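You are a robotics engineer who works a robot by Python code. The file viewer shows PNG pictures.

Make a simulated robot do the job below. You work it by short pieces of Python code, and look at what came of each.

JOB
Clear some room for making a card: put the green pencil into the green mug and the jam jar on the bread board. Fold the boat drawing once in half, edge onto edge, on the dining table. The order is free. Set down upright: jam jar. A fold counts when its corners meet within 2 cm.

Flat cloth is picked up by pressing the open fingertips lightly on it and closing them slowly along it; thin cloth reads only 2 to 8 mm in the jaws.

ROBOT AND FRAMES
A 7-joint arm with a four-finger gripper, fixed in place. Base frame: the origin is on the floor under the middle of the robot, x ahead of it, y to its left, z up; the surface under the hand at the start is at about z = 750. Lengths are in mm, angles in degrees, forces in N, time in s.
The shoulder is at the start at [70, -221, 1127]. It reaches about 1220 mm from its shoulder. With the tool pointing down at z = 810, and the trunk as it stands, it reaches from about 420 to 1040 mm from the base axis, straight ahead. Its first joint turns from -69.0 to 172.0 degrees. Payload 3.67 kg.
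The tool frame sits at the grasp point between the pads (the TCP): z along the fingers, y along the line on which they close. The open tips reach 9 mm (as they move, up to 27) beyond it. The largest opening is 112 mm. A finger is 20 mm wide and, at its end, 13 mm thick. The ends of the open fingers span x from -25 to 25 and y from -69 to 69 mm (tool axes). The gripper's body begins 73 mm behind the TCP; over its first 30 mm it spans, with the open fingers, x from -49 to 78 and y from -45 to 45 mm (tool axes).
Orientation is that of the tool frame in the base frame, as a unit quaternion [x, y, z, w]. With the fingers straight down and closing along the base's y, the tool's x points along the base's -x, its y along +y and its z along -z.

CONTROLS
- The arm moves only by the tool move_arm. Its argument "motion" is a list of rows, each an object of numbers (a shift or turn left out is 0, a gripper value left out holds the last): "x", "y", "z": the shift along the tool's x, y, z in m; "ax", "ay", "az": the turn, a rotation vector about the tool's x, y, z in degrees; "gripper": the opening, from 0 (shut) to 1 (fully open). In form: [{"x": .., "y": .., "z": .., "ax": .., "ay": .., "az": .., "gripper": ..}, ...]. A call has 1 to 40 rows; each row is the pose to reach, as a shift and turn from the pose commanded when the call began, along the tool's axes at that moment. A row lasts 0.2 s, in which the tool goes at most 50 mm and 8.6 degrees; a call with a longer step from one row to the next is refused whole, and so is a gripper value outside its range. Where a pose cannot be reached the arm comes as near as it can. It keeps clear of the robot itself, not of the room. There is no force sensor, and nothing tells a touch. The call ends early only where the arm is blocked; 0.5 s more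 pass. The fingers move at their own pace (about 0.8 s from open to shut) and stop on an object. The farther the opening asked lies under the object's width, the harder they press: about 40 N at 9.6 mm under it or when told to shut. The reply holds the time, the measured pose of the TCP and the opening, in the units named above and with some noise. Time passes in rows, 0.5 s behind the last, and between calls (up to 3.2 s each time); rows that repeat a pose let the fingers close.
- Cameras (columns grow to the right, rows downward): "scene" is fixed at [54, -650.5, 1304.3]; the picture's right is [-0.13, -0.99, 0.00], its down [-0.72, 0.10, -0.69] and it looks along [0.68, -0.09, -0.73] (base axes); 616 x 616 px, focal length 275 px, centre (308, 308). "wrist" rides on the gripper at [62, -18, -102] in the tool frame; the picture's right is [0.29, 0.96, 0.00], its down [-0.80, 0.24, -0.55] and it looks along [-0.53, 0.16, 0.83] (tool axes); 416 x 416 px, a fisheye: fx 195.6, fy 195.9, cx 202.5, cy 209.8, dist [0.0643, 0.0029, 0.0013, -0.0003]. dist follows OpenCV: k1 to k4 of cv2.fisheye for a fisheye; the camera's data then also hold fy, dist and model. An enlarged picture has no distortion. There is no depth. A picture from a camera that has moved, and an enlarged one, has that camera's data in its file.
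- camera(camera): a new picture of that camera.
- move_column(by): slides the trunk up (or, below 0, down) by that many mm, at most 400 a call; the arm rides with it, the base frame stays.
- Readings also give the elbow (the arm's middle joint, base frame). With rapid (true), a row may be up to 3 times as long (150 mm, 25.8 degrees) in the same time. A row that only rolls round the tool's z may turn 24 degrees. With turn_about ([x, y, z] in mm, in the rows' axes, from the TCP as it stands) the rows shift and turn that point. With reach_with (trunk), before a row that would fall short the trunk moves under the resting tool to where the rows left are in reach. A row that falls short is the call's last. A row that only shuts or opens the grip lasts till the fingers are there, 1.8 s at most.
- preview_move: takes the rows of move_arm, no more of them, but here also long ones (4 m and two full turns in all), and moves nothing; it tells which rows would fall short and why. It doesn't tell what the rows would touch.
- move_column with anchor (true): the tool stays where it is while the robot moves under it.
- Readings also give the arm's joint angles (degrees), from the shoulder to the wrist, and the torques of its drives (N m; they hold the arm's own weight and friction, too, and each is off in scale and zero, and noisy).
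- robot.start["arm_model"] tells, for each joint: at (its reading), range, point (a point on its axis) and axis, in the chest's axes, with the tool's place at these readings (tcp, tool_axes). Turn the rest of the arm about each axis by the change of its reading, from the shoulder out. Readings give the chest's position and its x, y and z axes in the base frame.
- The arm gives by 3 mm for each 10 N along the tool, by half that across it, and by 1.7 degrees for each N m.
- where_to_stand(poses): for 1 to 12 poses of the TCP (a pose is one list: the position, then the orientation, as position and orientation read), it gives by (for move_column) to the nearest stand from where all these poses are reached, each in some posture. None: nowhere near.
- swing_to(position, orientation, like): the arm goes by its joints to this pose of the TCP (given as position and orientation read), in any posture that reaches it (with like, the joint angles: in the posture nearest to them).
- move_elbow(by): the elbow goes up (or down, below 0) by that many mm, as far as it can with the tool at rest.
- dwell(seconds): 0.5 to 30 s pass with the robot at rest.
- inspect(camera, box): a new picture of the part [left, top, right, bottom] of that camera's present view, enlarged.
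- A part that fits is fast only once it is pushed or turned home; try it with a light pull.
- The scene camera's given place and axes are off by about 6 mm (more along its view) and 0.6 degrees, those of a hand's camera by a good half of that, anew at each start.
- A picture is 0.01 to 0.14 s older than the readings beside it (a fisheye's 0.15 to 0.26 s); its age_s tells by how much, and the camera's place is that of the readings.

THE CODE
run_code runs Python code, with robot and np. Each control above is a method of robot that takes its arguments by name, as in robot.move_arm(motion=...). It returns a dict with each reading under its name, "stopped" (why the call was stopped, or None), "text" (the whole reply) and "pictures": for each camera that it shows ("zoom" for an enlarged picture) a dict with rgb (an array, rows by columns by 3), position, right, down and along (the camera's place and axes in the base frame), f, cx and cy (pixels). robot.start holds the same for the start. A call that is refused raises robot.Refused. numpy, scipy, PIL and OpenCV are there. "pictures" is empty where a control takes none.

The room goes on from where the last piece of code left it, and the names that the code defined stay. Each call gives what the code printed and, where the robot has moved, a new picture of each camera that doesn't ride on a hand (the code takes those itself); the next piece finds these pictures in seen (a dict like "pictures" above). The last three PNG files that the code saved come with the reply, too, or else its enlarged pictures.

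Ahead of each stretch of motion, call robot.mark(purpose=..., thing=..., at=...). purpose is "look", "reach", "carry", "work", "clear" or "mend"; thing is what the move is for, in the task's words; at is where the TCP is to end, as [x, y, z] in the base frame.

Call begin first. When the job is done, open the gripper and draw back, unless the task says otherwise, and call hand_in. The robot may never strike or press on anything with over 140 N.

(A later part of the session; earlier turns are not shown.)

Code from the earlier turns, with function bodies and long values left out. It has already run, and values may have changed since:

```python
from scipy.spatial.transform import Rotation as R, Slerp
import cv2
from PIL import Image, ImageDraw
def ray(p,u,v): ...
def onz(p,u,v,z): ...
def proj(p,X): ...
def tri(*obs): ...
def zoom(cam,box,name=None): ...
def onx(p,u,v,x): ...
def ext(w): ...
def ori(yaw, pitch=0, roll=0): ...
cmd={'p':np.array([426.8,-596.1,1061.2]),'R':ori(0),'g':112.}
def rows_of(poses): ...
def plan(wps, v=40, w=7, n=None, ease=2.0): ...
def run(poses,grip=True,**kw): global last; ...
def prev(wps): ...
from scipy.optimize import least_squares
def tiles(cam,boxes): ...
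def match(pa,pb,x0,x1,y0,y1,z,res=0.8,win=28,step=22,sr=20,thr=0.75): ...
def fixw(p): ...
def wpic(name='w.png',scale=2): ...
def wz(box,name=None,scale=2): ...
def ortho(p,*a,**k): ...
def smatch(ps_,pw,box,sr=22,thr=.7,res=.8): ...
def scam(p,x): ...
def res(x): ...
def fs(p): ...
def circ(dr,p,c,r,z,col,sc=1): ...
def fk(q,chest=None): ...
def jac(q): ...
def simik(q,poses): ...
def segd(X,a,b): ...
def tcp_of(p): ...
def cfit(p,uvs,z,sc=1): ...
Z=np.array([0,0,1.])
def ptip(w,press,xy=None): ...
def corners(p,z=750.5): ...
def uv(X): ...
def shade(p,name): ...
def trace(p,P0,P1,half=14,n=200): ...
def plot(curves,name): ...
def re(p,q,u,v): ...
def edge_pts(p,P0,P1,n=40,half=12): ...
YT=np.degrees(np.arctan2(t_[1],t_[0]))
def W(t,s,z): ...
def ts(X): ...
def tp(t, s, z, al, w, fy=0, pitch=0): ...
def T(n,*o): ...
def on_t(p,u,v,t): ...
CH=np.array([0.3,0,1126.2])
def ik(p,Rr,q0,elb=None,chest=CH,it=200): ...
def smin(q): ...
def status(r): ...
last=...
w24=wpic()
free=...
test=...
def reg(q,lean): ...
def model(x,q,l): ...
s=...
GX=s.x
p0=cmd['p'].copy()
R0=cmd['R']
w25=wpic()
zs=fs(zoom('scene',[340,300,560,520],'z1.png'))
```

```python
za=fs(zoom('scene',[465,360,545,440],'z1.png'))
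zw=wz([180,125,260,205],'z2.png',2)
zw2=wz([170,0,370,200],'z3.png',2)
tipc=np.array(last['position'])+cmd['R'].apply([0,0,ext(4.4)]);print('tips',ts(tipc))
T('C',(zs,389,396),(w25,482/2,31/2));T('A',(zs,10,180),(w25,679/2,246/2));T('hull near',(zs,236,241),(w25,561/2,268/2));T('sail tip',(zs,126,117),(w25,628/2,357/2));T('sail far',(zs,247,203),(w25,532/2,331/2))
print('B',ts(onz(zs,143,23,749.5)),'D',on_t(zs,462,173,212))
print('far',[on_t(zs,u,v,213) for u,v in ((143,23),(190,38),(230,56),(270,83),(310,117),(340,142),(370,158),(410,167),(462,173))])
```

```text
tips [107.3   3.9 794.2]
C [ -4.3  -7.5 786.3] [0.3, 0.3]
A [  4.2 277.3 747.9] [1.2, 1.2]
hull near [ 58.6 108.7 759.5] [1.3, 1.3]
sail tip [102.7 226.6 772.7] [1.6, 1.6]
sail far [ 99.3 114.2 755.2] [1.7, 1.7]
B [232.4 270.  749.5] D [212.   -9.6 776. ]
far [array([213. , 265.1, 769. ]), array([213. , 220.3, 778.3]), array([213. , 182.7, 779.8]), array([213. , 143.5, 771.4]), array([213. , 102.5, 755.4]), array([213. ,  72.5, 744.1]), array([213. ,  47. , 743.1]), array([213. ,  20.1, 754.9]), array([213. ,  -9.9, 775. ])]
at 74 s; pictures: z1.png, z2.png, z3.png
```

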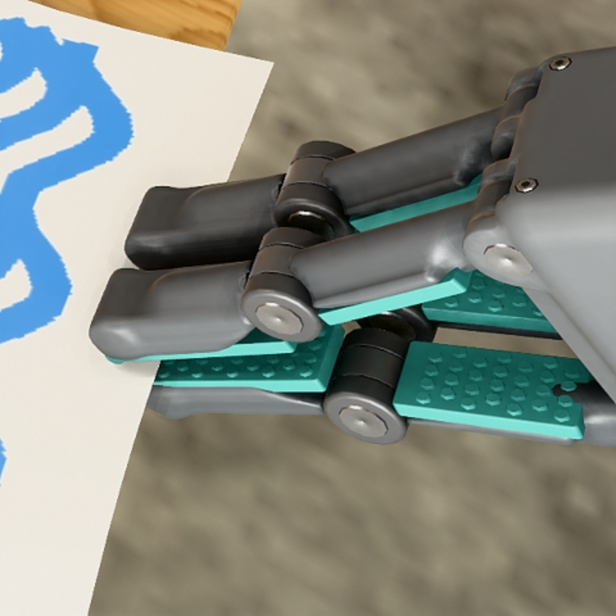

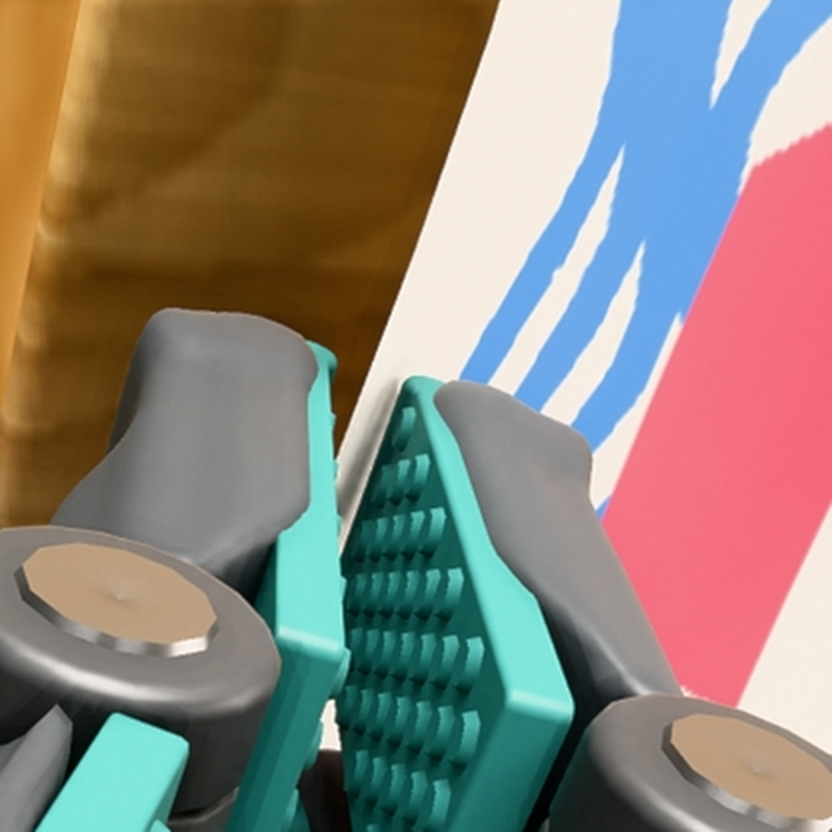

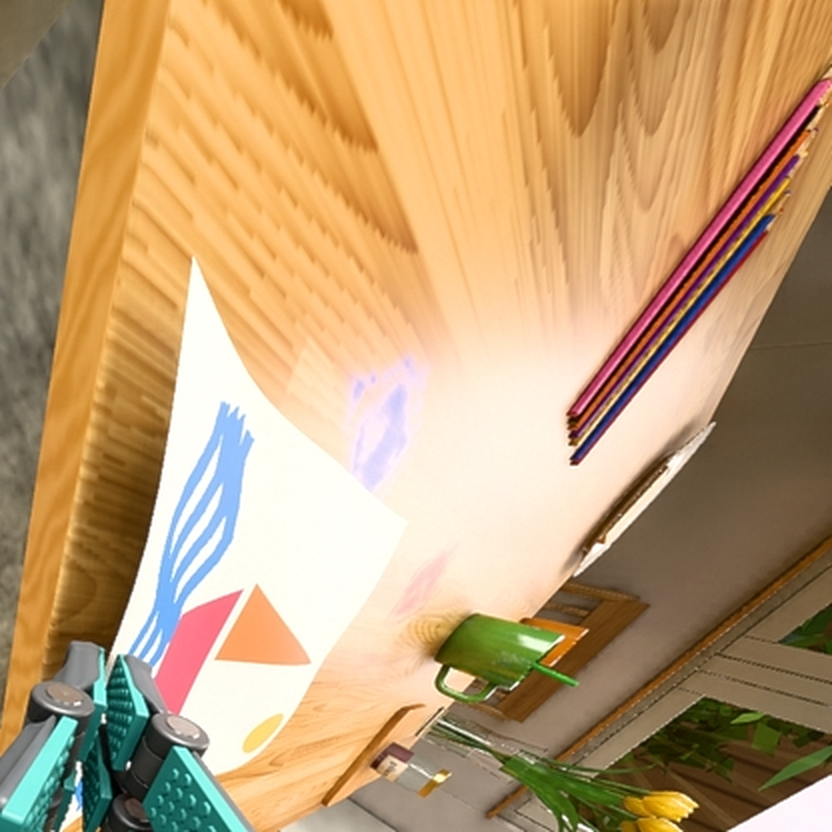

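```python
from scipy.optimize import minimize
class Sheet:
    def __init__(S,Lg=80,mu=.4,n=16,L=287,kc=1.0,ky=None):
        S.n=n;S.h=L/n;S.B=Lg**3;S.mu=mu;S.kc=kc;S.ky=ky;S.th=np.zeros(n);S.p=np.zeros(n);S.x=None;S.N=np.zeros(n)
        S.m=np.full(n,S.h);S.m[-1]/=2;S.k=np.full(n,S.B/S.h);S.k[0]*=2*kc
    def pos(S,th,c): return c[0]+S.h*np.cumsum(np.cos(th)),c[1]+S.h*np.cumsum(np.sin(th))
    def step(S,s,z,al,it=4):
        c=(s,z);t0=np.radians(al-90);K=S.B/4000
        for _ in range(it):
            def f(th):
                x,y=S.pos(th,c);dth=np.diff(np.r_[t0,th])-S.p;pen=np.minimum(y,0)
                E=.5*(S.k*dth**2).sum()+(S.m*y).sum()+.5*K*(pen**2).sum();gy=S.m+K*pen;gx=np.zeros(S.n)
                if S.x is not None:
                    r=np.sqrt((x-S.x)**2+.02);E+=(S.mu*S.N*r).sum();gx=S.mu*S.N*(x-S.x)/r
                Gx=np.cumsum(gx[::-1])[::-1];Gy=np.cumsum(gy[::-1])[::-1];mo=S.k*dth
                return E/S.B*100,(mo-np.r_[mo[1:],0]+S.h*(-np.sin(th)*Gx+np.cos(th)*Gy))/S.B*100
            S.th=minimize(f,S.th,jac=True,method='BFGS',options=dict(gtol=1e-4)).x
            x,y=S.pos(S.th,c);S.N=.4*S.N+.6*(-K*np.minimum(y,0))
        S.x=x
        if S.ky:
            e=np.diff(np.r_[t0,S.th])-S.p;lim=S.h/S.ky;ex=np.sign(e)*np.maximum(np.abs(e)-lim,0);ex[0]=0;S.p+=ex
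        return np.r_[s,x],np.r_[z,y]
def simfold(way,ds=6,**kw):
    S=Sheet(**kw);way=np.array(way,float);S.th[:3]=-.6;out=[S.step(*way[0])]
    for a,b in zip(way[:-1],way[1:]):
        n=int(max(np.hypot(*(b-a)[:2])/ds,abs(b[2]-a[2])/4,1))
        for k in range(1,n+1): r=S.step(*(a+(b-a)*k/n))
        out.append(r)
    return S,out
def draw(runs,name):
    im=Image.new('RGB',(1300,330*((len(runs)+1)//2)),'white');dr=ImageDraw.Draw(im)
    for k,(lab,out) in enumerate(runs):
        ox=60+650*(k%2);oy=310+330*(k//2);dr.line([(ox-50,oy),(ox+570,oy)],fill='gray');dr.text((ox,oy-300),lab,fill='black')
        for s in range(0,600,100): dr.text((ox+s,oy+4),str(s),fill='gray')
        for i,(x,y) in enumerate(out):
            col=tuple(int(v) for v in cv2.applyColorMap(np.uint8([[255*i/max(len(out)-1,1)]]),cv2.COLORMAP_JET)[0,0][::-1]*.8)
            dr.line([(ox+a,oy-b) for a,b in zip(x,y)],fill=col,width=2);dr.ellipse([ox+x[-1]-3,oy-y[-1]-3,ox+x[-1]+3,oy-y[-1]+3],fill=col)
    im.save(name)
way=[(4,44,31),(70,150,12),(150,200,-20),(230,170,-60),(270,110,-75),(290,50,-70),(295,20,-60)]
runs=[]
for Lg in (50,75,105):
    for mu in (.35,.7):
        S,o=simfold(way,Lg=Lg,mu=mu,kc=.5);runs.append((f'Lg {Lg} mu {mu}',o))
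draw(runs,'z1.png')
```

```text
at 74 s; pictures: z1.png
```

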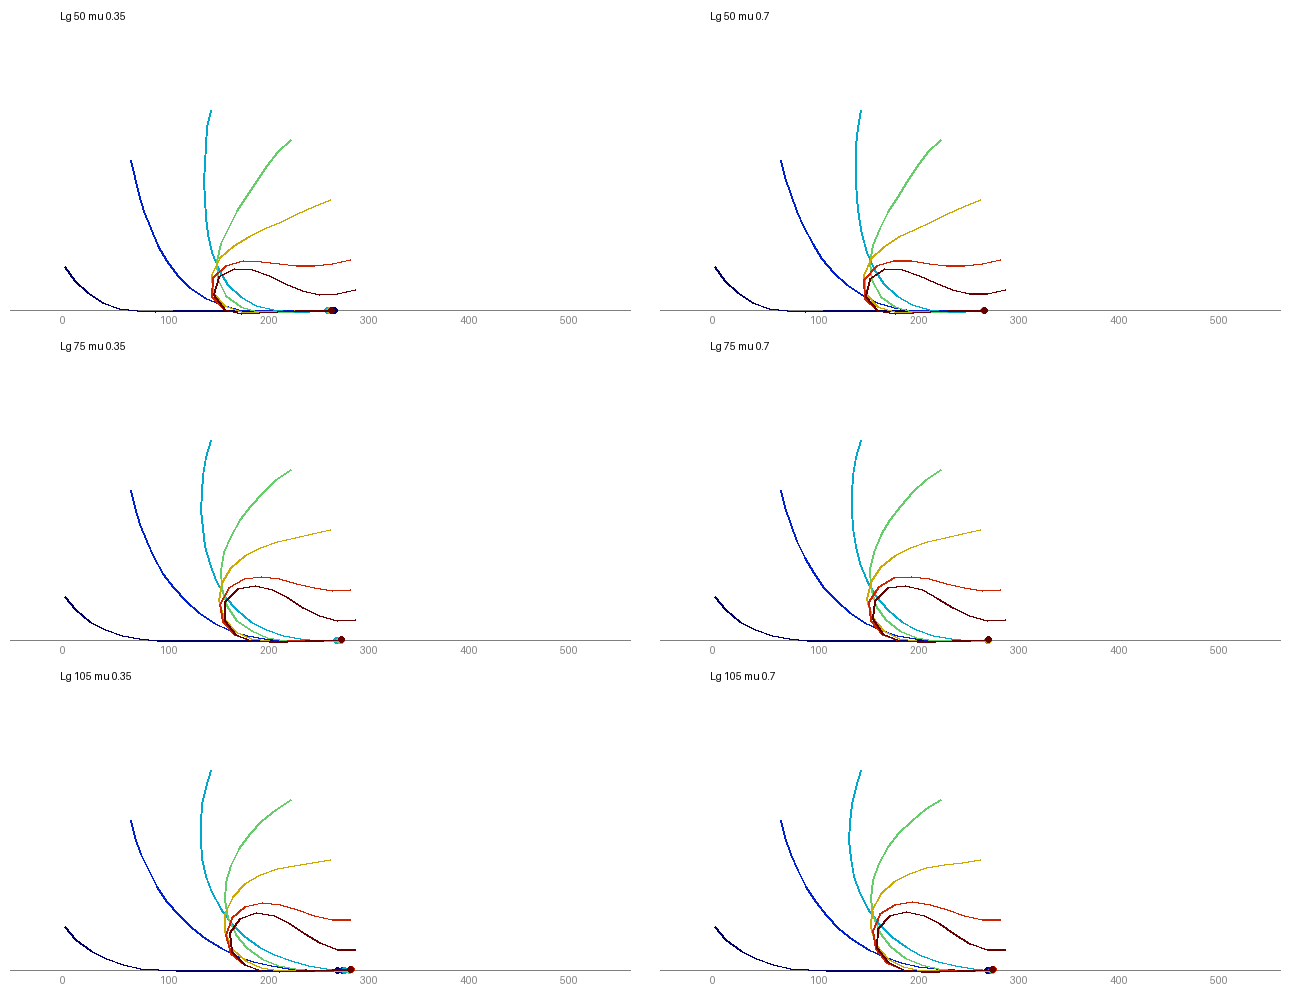

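```python
TZ=749.5
def fp(s,h,al,t=106.,dy=0):
    Rr=R.from_euler('z',dy,degrees=True)*ori(YT,0,al);return (W(t,s,TZ+h)-Rr.apply([0,0,ext(4)]),Rr,0)
wp=[fp(30,95,24),fp(75,152,10),fp(150,196,-20)]
print(ts(cmd['p']+cmd['R'].apply([0,0,ext(4)])))
prev(wp+[fp(230,170,-58),fp(265,110,-72),fp(280,50,-68),fp(283,20,-60)])
robot.mark(purpose='work',thing='boat drawing',at=fp(283,20,-60)[0].tolist())
run(plan(wp,v=20,w=4.5,ease=2));status(last)
w26=wpic();print(tcp_of(w26)-cmd['p'])
zs=fs(zoom('scene',[320,270,540,490],'z1.png'))
```

```text
[105.    3.2 788.9]
every row is in reach
t 78.8 pos [380.6, -930.7, 971.4] err [0.5 1.2 2.1] [0.3 0.1 0. ] open 1.8 stopped None
  q [104.4, 17.3, -85.7, 91.5, 66.1, -63.9, -59.2] tau [38.11, -12.13, -22.3, -6.03, -0.11, 0.59, -0.01] elbow [539.7, -412.0, 1244.3]
t 78.8 err [0.5 1.2 2.1] [0.3 0.1 0. ] chest [0.9, -0.8, 1127.9] q [104.4, 17.3, -85.7, 91.5, 66.1, -63.9, -59.2]
[0.7 3.5 2.8]
at 79 s; pictures: scene, w.png, z1.png
```

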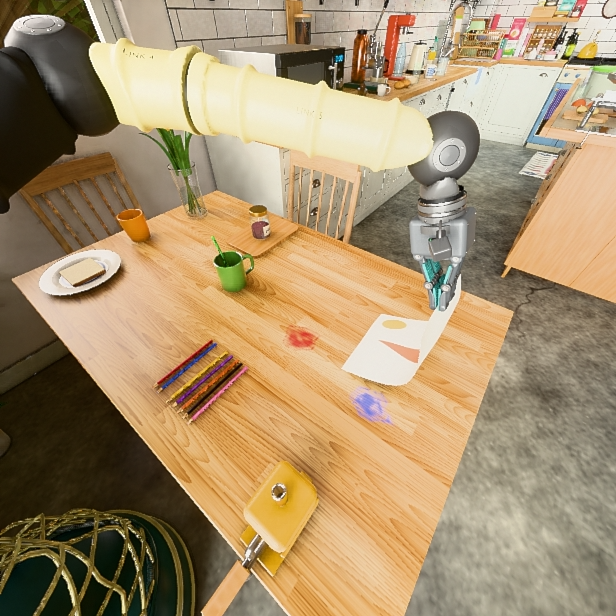

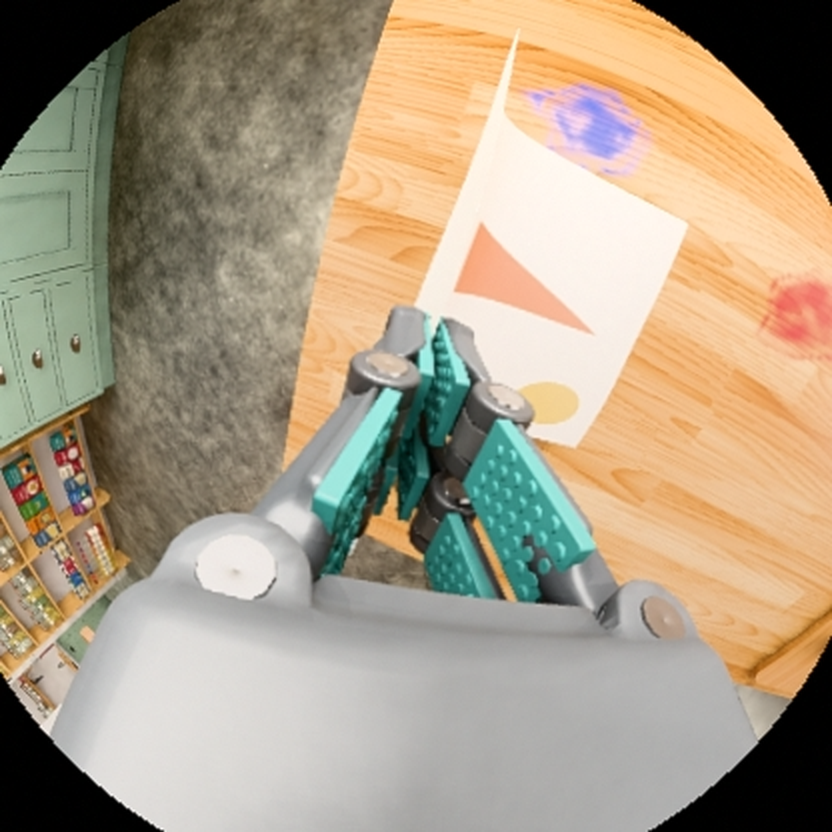

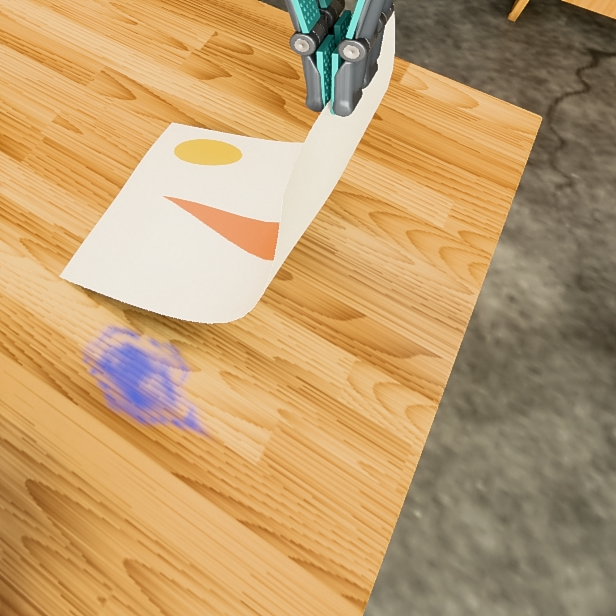

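```python
za=fs(zoom('scene',[335,245,485,395]));Image.fromarray(za['rgb']).resize((1232,1232),Image.LANCZOS).save('z1.png')
zw=wz([185,5,355,235],'z2.png',3)
zg=wz([180,125,260,205],'z3.png',2)
```

```text
at 79 s; pictures: z1.png, z2.png, z3.png
```

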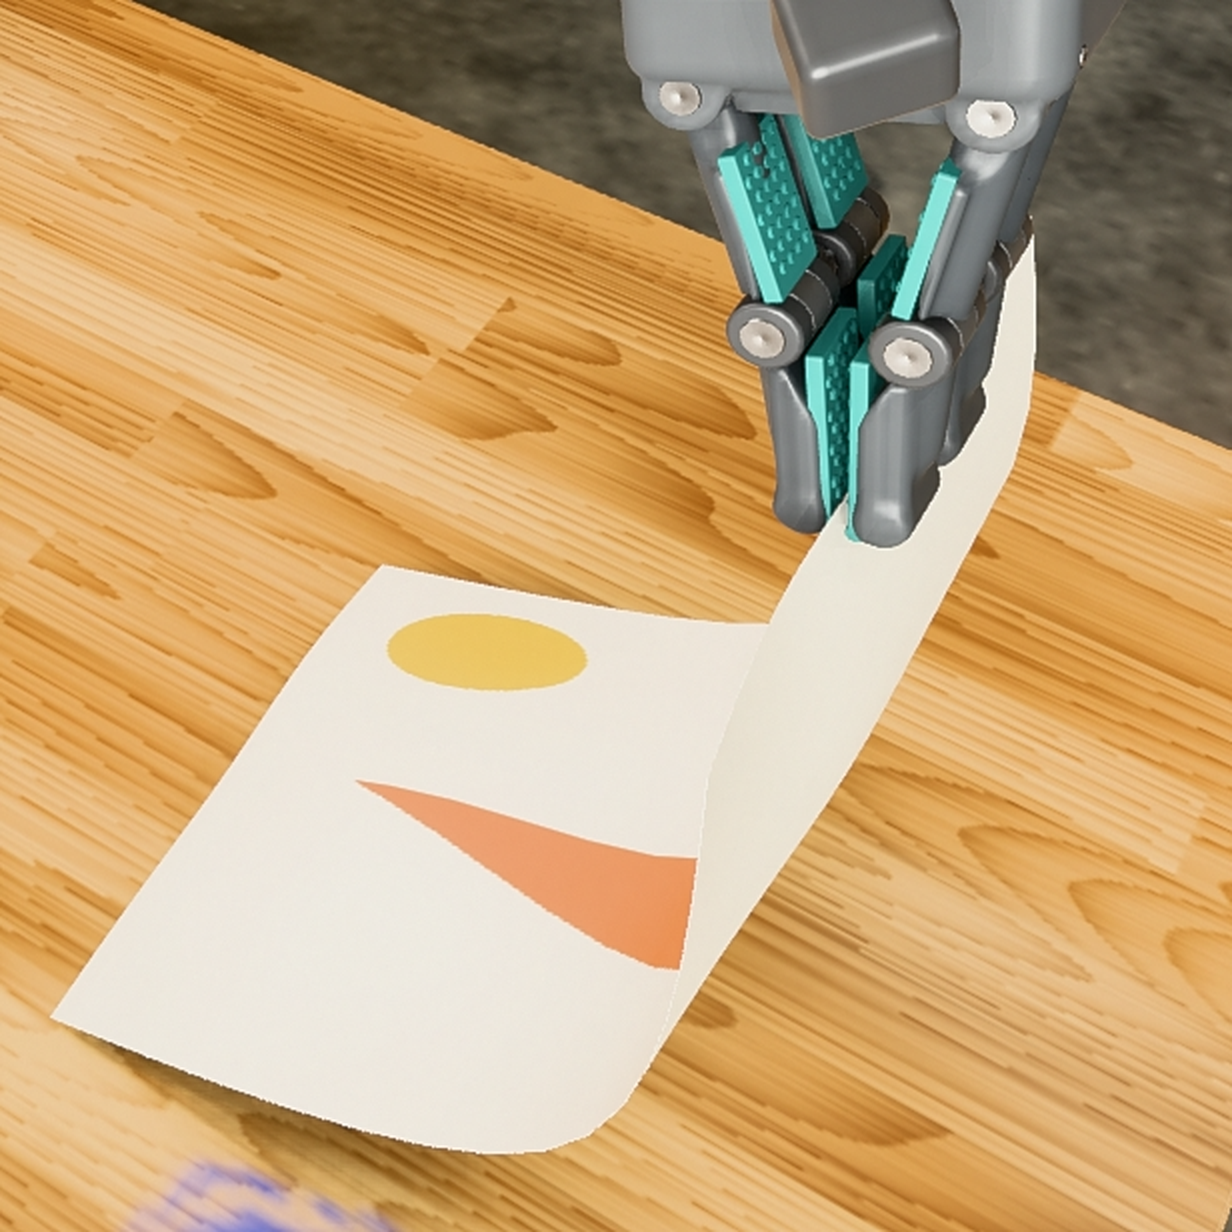

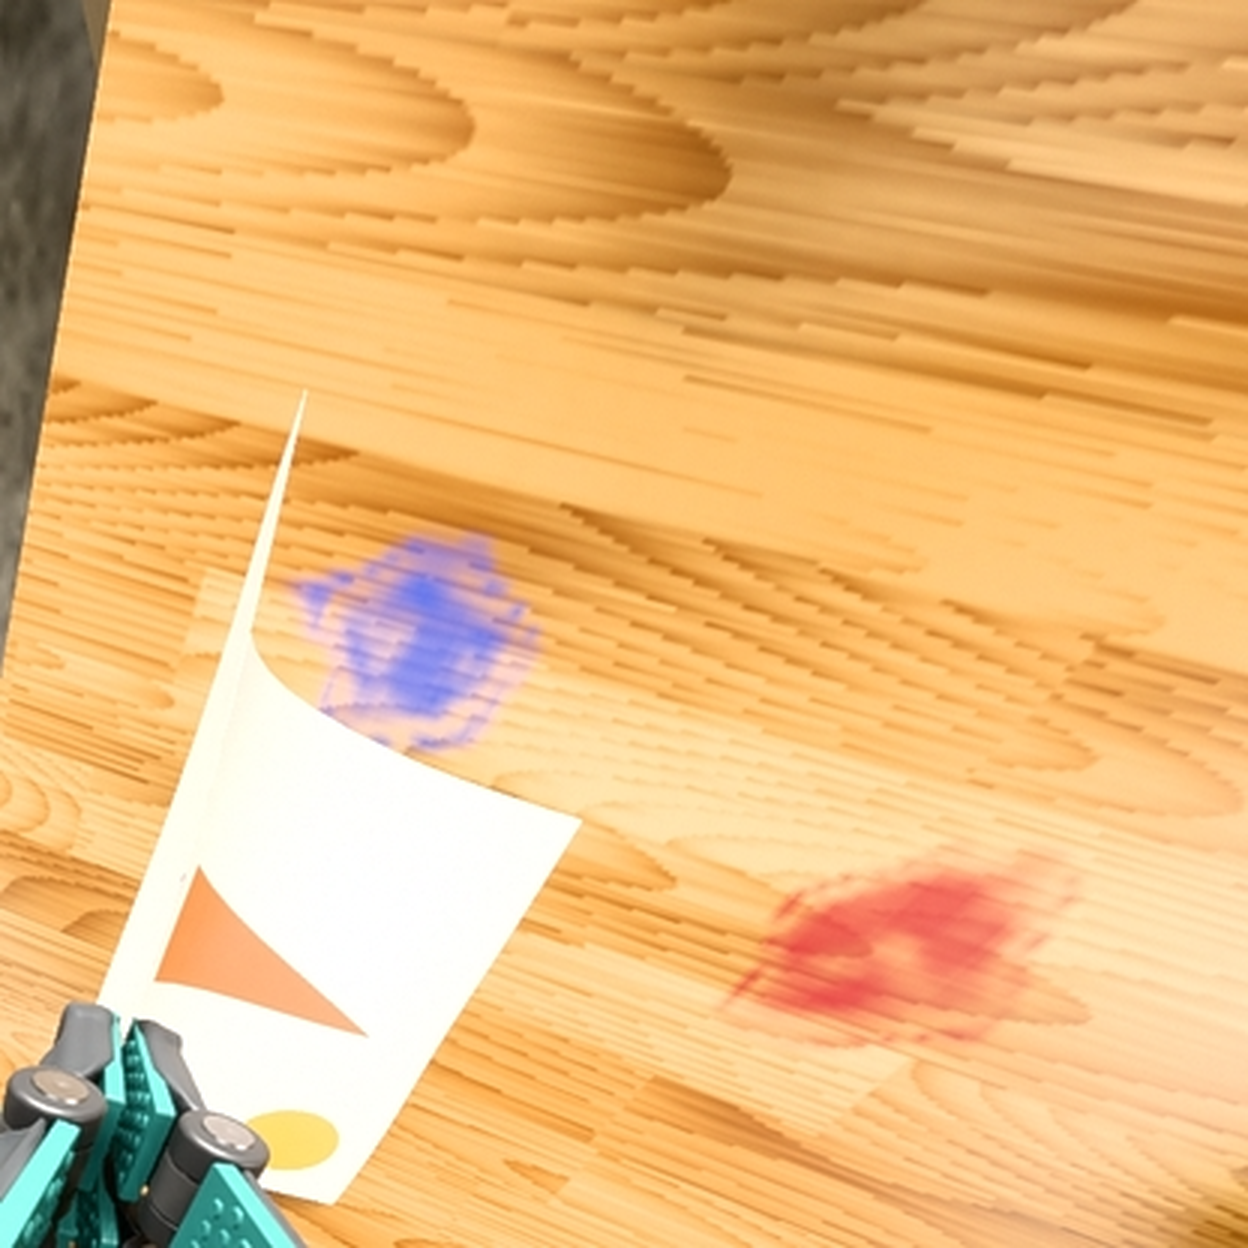

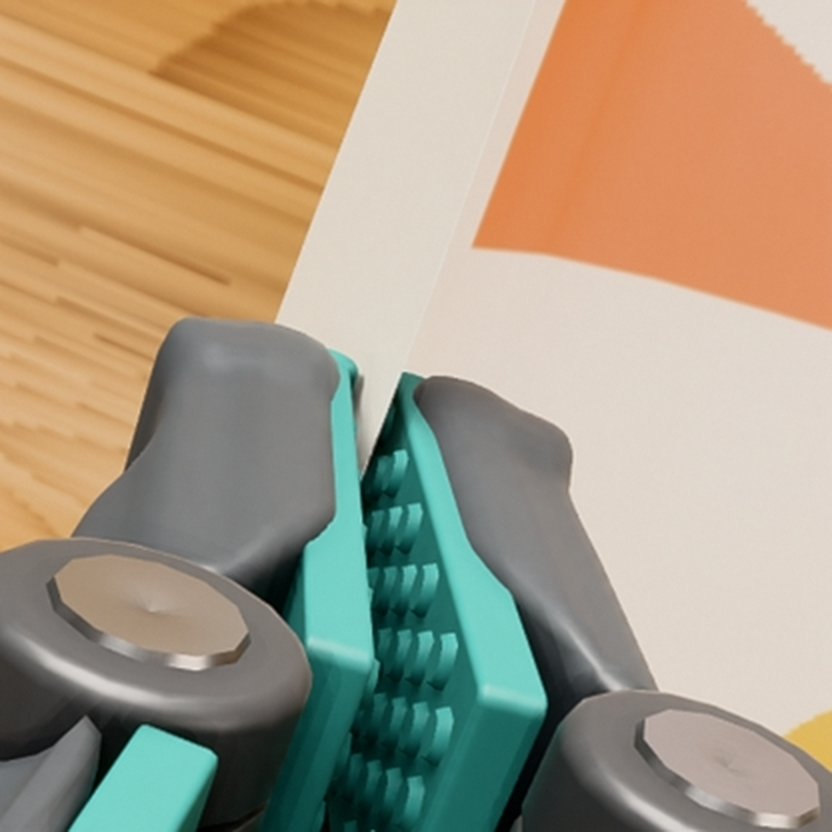

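```python
def T2(n,a_,b_): return T(n,(za,a_[0]/2,a_[1]/2),(zw,b_[0]/3,b_[1]/3))
T2('A',(50,1017),(582,821));T2('B',(383,565),(333,1204));T2('C',(708,785),(305,389));T2('sail tip',(354,780),(368,1037));T2('sun',(487,652),(290,1140))
def curve3(pa,pts,pb,poly,sa=2,sb=3):
    poly=np.array(poly,float);k=np.linspace(0,len(poly)-1,400);pl=np.c_[np.interp(k,range(len(poly)),poly[:,0]),np.interp(k,range(len(poly)),poly[:,1])]/sb
    out=[]
    for u,v in pts:
        rs=[tri((pa,u/sa,v/sa),(pb,a_,b_)) for a_,b_ in pl];out.append(ts(min(rs,key=lambda r:r[1][0])[0]))
    return out
for X in curve3(za,[(200,1080),(350,1128),(490,1154),(560,1148),(615,1115)],zw,[(582,821),(480,788),(400,752),(330,714),(285,686),(260,657),(250,630)]): print(X)
print([on_t(za,u/2,v/2,0) for u,v in ((50,1017),(200,1080),(350,1128),(490,1154),(560,1148),(615,1115),(655,1055),(680,970),(697,858),(708,785))])
print('tips',ts(tcp_of(w26)+cmd['R'].apply([0,0,25])),'D~',on_t(za,1031/2,222/2,209))
```

```text
A [-12.4 274.1 751.2] [0.2, 0.2]
B [195.  280.2 752.7] [0.3, 0.3]
C [ -9.6 150.1 958.9] [0.1, 0.1]
sail tip [ 93.6 241.1 775. ] [0.2, 0.2]
sun [156.9 232.2 780.2] [0.9, 0.9]
[-10.4 229.1 763. ]
[-10.4 188.7 783.2]
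[-10.6 156.5 807.9]
[-10.3 143.6 825.6]
[-10.3 136.8 848.7]
[array([ -0. , 279.8, 728.6]), array([ -0. , 232.3, 744.6]), array([ -0. , 190.6, 765.6]), array([ -0. , 157.3, 790.8]), array([  0. , 144. , 809.6]), array([ -0. , 137. , 833.5]), array([  0. , 135.7, 861.6]), array([ -0. , 139.4, 892.6]), array([ -0. , 146.3, 927.2]), array([  0. , 150.5, 948.1])]
tips [104.1 153.1 948.6] D~ [209.  154.8 950.5]
at 79 s; pictures: none, as the robot has not moved
```

```python
wp=[fp(205,180,-45,105),fp(245,140,-63,103),fp(265,100,-70,102)]
robot.mark(purpose='work',thing='boat drawing',at=fp(275,20,-60,100)[0].tolist())
run(plan(wp,v=18,w=5,ease=2));status(last)
w27=wpic();print(tcp_of(w27)-cmd['p'])
za=fs(zoom('scene',[310,265,460,415]));Image.fromarray(za['rgb']).resize((1232,1232),Image.LANCZOS).save('z1.png')
```

```text
t 83.0 pos [469.6, -837.4, 857.0] err [ 0.5 -0.5 -1.2] [ 0.3  0.2 -0.1] open 1.8 stopped None
  q [65.1, -4.7, -96.2, 92.5, 53.3, -54.8, -21.6] tau [44.67, 3.27, -20.57, 7.5, -0.8, 0.79, -0.12] elbow [543.4, -213.9, 910.0]
t 83.0 err [ 0.5 -0.5 -1.2] [ 0.3  0.2 -0.1] chest [0.0, -1.0, 1125.1] q [65.1, -4.7, -96.2, 92.5, 53.3, -54.8, -21.6]
[ 1.  -0.1 -0.2]
at 83 s; pictures: scene, w.png, z1.png
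```

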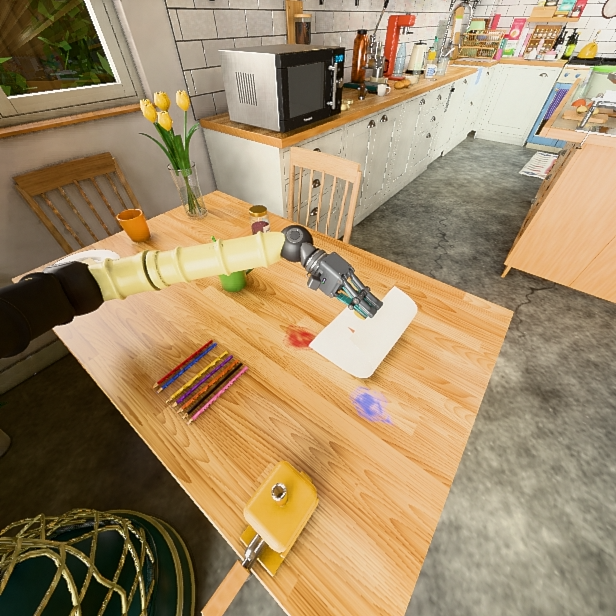

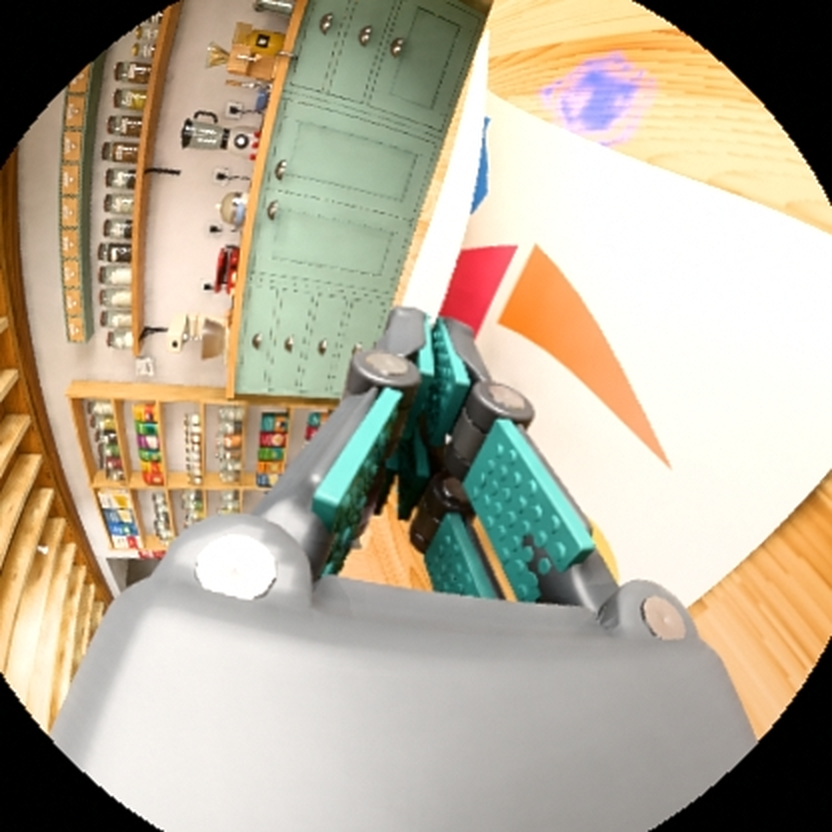

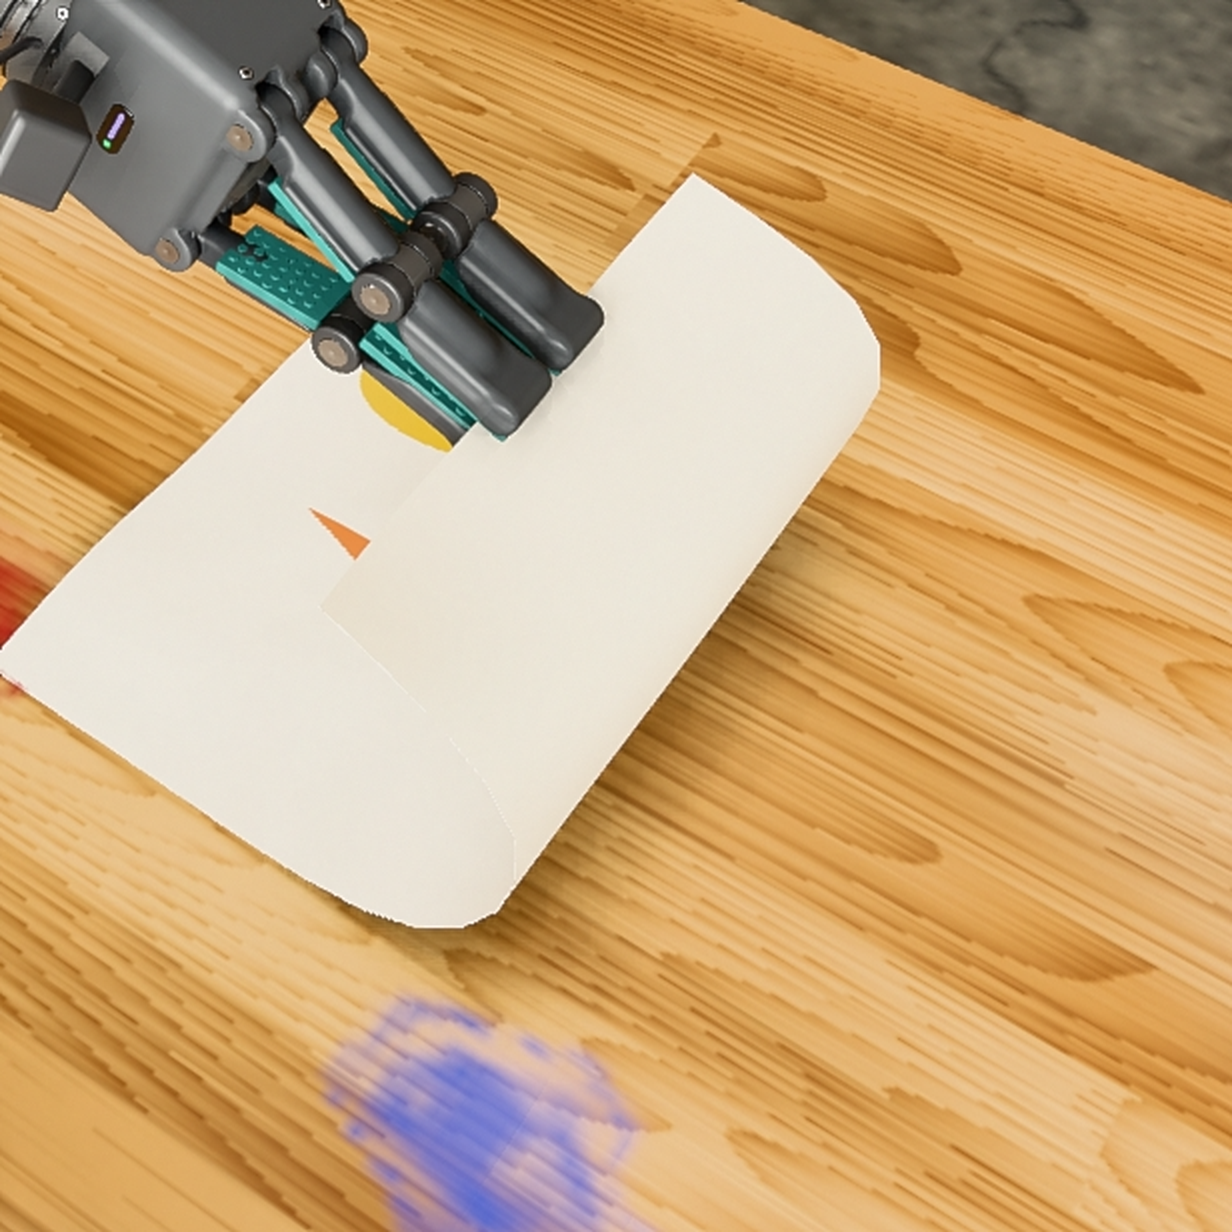

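```python
zb=fs(zoom('scene',[300,275,420,395]));Image.fromarray(zb['rgb']).resize((1232,1232),Image.LANCZOS).save('z2.png')
Ap=ts(onz(zb,*re(za,zb,-2,328),750));print('A',Ap)
near=((0,665),(130,765),(260,852),(360,908),(430,928),(470,926),(500,908),(515,880),(513,835),(490,790),(450,738),(390,675),(320,606))
for tt in (-12,-8): print([on_t(za,u/2,v/2,tt)[1:]-[0,749.5] for u,v in near])
print('far',[on_t(za,u/2,v/2,200)[1:]-[0,749.5] for u,v in ((693,174),(760,218),(815,260),(858,303),(880,345),(881,380))])
T('sail tip',(za,308/2,508/2),(w27,670/2,468/2))
print('tips',ts(tcp_of(w27)+cmd['R'].apply([0,0,25])))
pts=fk(last['joint angles'])[2];print(pts[3],pts[5],'mug to forearm',segd(np.array([694,-510,848.]),pts[3],pts[5]))
```

```text
A [ -3.3 372.  750. ]
[array([363.8,  12.6]), array([317. ,   4.3]), array([272.8,   2.7]), array([241.1,   6.6]), array([221.3,  17.8]), array([211.5,  29.7]), array([205.7,  45.2]), array([204.3,  60.3]), array([208.1,  77.3]), array([216.6,  89.1]), array([229.2,  99.5]), array([247.2, 109.5]), array([268. , 119.6])]
[array([366.9,   5.5]), array([319.5,  -2.9]), array([274.7,  -4.5]), array([242.5,  -0.6]), array([222.5,  10.8]), array([212.5,  22.9]), array([206.6,  38.6]), array([205.3,  53.8]), array([209.1,  71.1]), array([217.7,  83. ]), array([230.5,  93.5]), array([248.7, 103.7]), array([269.8, 113.9])]
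far [array([270.4, 104.8]), array([248. , 100.1]), array([229.3,  94.2]), array([213.8,  86. ]), array([203.8,  74.9]), array([199.8,  62.5])]
sail tip [ 95.1 324.9 760.8] [1.1, 1.1]
tips [102.8 266.  849.5]
[ 544.3 -215.7  909.5] [ 615.9 -691.1  933.9] mug to forearm 129.74414272959896
at 83 s; pictures: z2.png
```

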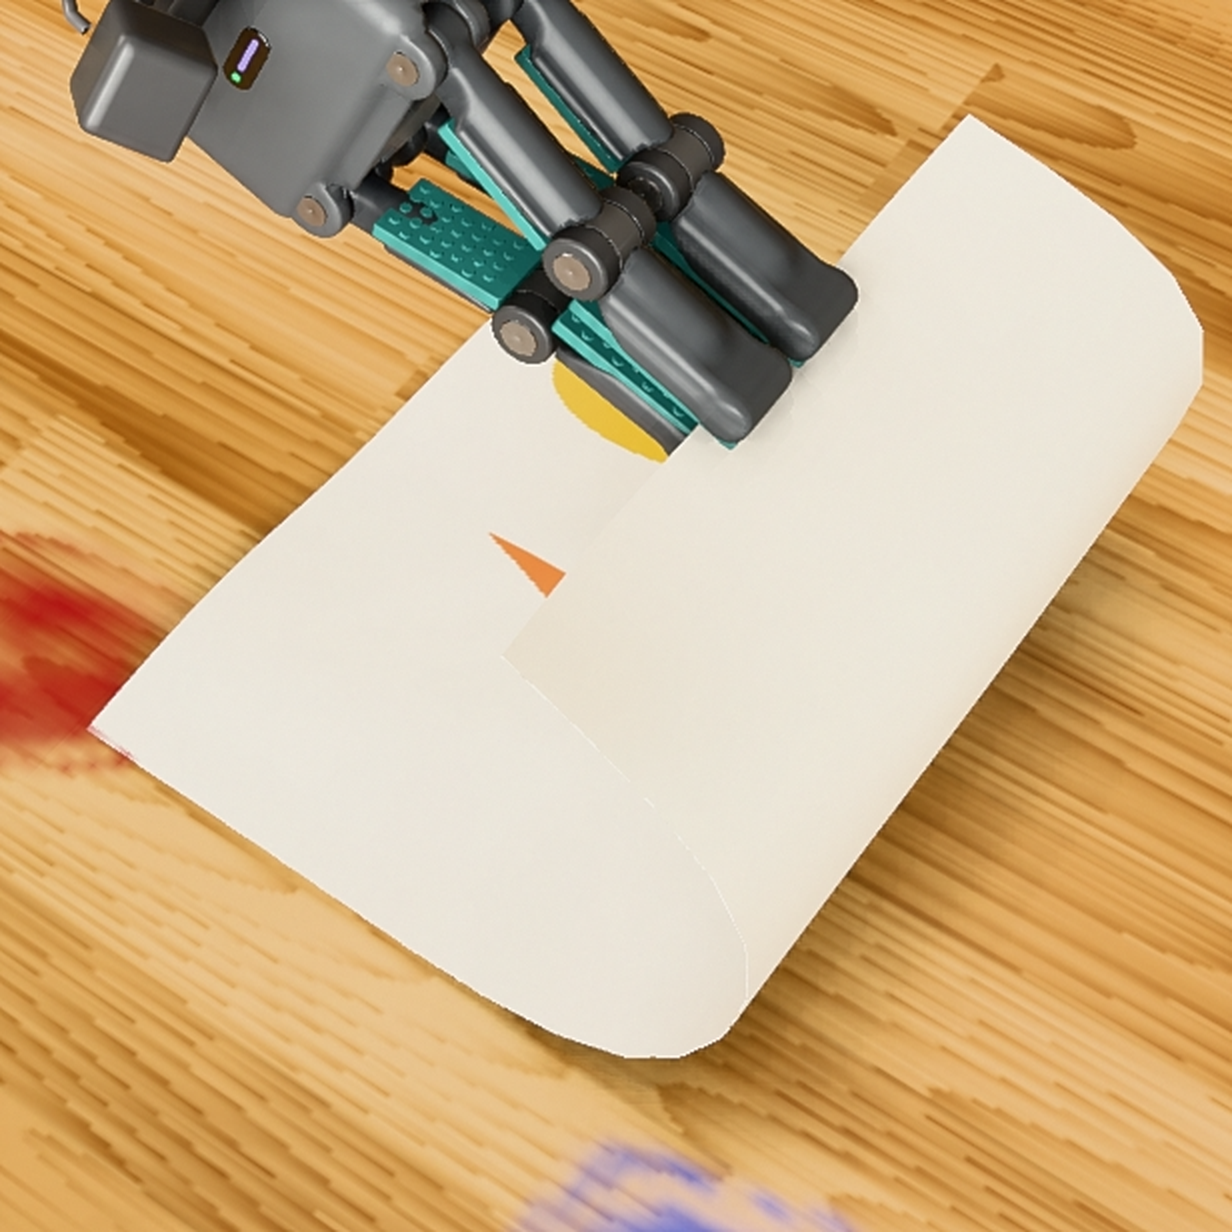

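```python
import time
obs1=np.array([(274,2),(229,13),(189,34),(156,58),(144,76),(137,99),(135,125),(139,155),(146,190),(150,209)])
obs2=np.array([(366,8),(318,2),(273,0),(241,4),(222,15),(212,27),(205,43),(202,59),(206,74),(215,86),(229,95),(247,103),(268,111)])
way=[(4,44,31),(30,95,24),(75,152,10),(153,199,-20),(205,180,-45),(245,140,-63),(266,100,-70)]
runs=[];t0=time.time()
for Lg,mu,kc in ((75,.02,.5),(75,.15,.5),(110,.02,.5),(110,.15,.5),(110,.3,.05),(75,.15,.05)):
    S,o=simfold(way,Lg=Lg,mu=mu,kc=kc,L=282);runs.append((f'Lg {Lg} mu {mu} kc {kc}',[o[0],o[3],o[6],obs1.T,obs2.T]))
    print(Lg,mu,kc,[round(x[0][-1]) for x in o],round(o[6][0].min()))
draw(runs,'z1.png');print(time.time()-t0)
```

```text
75 0.02 0.5 [272, 270, 267, 281, 328, 386, 438] 240
75 0.15 0.5 [272, 272, 270, 272, 316, 368, 414] 227
110 0.02 0.5 [273, 275, 279, 298, 331, 381, 434] 237
110 0.15 0.5 [273, 275, 278, 292, 321, 367, 415] 227
110 0.3 0.05 [277, 280, 282, 305, 359, 431, 492] 266
75 0.15 0.05 [275, 274, 272, 284, 347, 422, 485] 266
12.448596954345703
at 83 s; pictures: z1.png
```

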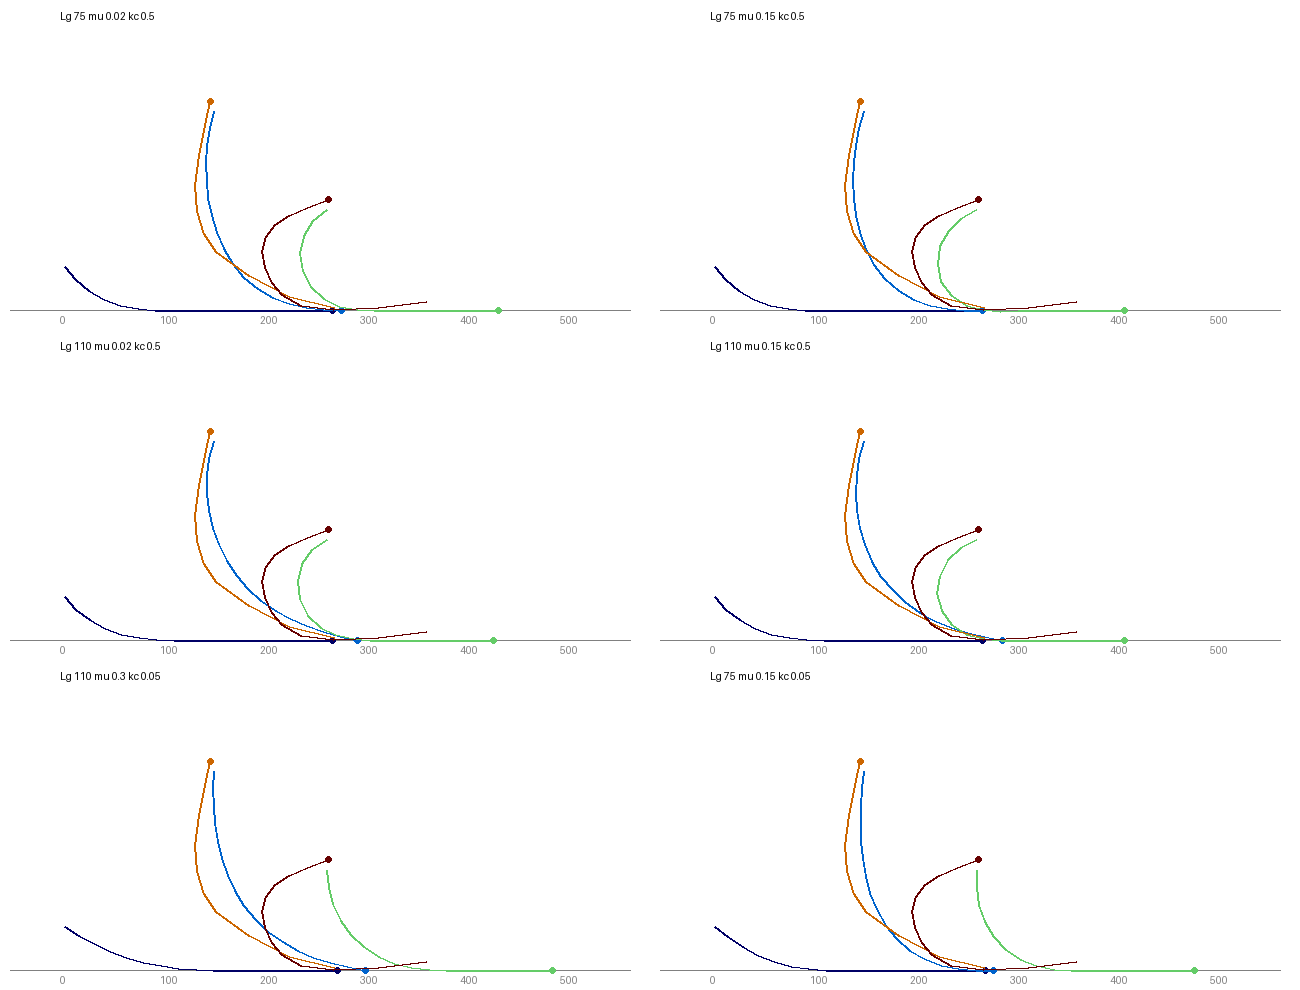

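```python
class Sheet:
    def __init__(S,Lg=80,mu=.4,n=16,L=282,kc=1.0,ky=None,hard=0.0):
        S.n=n;S.h=L/n;S.B=Lg**3;S.mu=mu;S.ky=ky;S.hard=hard;S.th=np.zeros(n);S.p=np.zeros(n);S.x=None;S.N=np.zeros(n)
        S.m=np.full(n,S.h);S.m[-1]/=2;S.k=np.full(n,S.B/S.h);S.k[0]*=2*kc
        S.T=np.tril(np.ones((n,n)));S.D=np.eye(n)-np.eye(n,k=-1);S.KB=S.D.T@(S.k[:,None]*S.D)
    def pos(S,th,c): return c[0]+S.h*np.cumsum(np.cos(th)),c[1]+S.h*np.cumsum(np.sin(th))
    def step(S,s,z,al,it=4):
        c=(s,z);t0=np.radians(al-90);K=S.B/4000;b0=np.zeros(S.n);b0[0]=t0
        for _ in range(it):
            x0=S.x if S.x is not None else S.pos(S.th,c)[0];F=S.mu*S.N*(S.x is not None)
            def En(th):
                x,y=S.pos(th,c);d=S.D@th-b0-S.p
                return .5*(S.k*d*d).sum()+(S.m*y).sum()+.5*K*(np.minimum(y,0)**2).sum()+(F*np.sqrt((x-x0)**2+.04)).sum()
            th=S.th;E=En(th)
            for j in range(25):
                x,y=S.pos(th,c);r=np.sqrt((x-x0)**2+.04);gx=F*(x-x0)/r;gy=S.m+K*np.minimum(y,0)
                Jx=S.T*(-S.h*np.sin(th));Jy=S.T*(S.h*np.cos(th))
                g=S.D.T@(S.k*(S.D@th-b0-S.p))+gx@Jx+gy@Jy
                H=S.KB+Jx.T@((F/r*np.maximum(.04/r**2,.15))[:,None]*Jx)+Jy.T@((K*(y<0))[:,None]*Jy)
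                dt=-np.linalg.solve(H,g);a=min(1,.3/np.abs(dt).max())
                while a>1e-4 and (En_:=En(th+a*dt))>E: a*=.4
                if a<=1e-4: break
                th=th+a*dt;E=En_
                if np.abs(a*dt).max()<2e-4: break
            S.th=th;x,y=S.pos(th,c);S.N=.35*S.N+.65*(-K*np.minimum(y,0))
            if S.ky:
                e=S.D@S.th-b0-S.p-S.hard*S.p;ex=np.sign(e)*np.maximum(np.abs(e)-S.h/S.ky,0)/(1+S.hard);ex[0]=0;S.p=S.p+ex
        S.x=x
        return np.r_[s,x],np.r_[z,y]
def cerr(o,ob):
    k=np.linspace(0,len(o[0])-1,200);P=np.c_[np.interp(k,range(len(o[0])),o[0]),np.interp(k,range(len(o[0])),o[1])]
    return np.sqrt(np.mean([np.linalg.norm(P-q,axis=1).min()**2 for q in ob[:-1]])+.1*(P[-1,0]-ob[0,0])**2)
res_=[];t0=time.time()
for Lg in (65,85,115):
  for mu in (.1,.18,.26,.34):
    for ky in (None,45,70,110):
        S,o=simfold(way,ds=8,Lg=Lg,mu=mu,kc=.6,ky=ky,hard=.3);res_.append((round(cerr(o[3],obs1),1),round(cerr(o[6],obs2),1),Lg,mu,ky,round(o[3][0][-1]),round(o[6][0][-1]),o))
res_.sort(key=lambda r:r[0]**2+r[1]**2)
for r in res_[:14]: print(r[:7])
draw([(str(r[:7]),[r[7][0],r[7][3],r[7][6],obs1.T,obs2.T]) for r in res_[:6]],'z1.png');print(time.time()-t0)
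```

```text
(np.float64(6.1), np.float64(8.3), 85, 0.18, 70, 276, 369)
(np.float64(6.1), np.float64(12.5), 85, 0.18, 45, 276, 390)
(np.float64(8.8), np.float64(10.9), 65, 0.18, 45, 267, 383)
(np.float64(8.8), np.float64(11.1), 65, 0.18, 70, 267, 354)
(np.float64(6.1), np.float64(12.8), 85, 0.18, None, 276, 391)
(np.float64(11.7), np.float64(8.2), 115, 0.18, 70, 291, 376)
(np.float64(8.8), np.float64(11.4), 65, 0.18, None, 267, 385)
(np.float64(14.0), np.float64(7.3), 115, 0.18, 110, 295, 368)
(np.float64(6.7), np.float64(15.8), 85, 0.18, 110, 277, 339)
(np.float64(11.7), np.float64(13.0), 115, 0.18, 45, 291, 392)
(np.float64(11.7), np.float64(13.3), 115, 0.18, None, 291, 393)
(np.float64(9.9), np.float64(16.3), 65, 0.1, 110, 265, 397)
(np.float64(8.9), np.float64(17.7), 85, 0.1, 110, 284, 402)
(np.float64(9.4), np.float64(17.9), 115, 0.26, None, 288, 333)
11.490357398986816
at 83 s; pictures: z1.png
```

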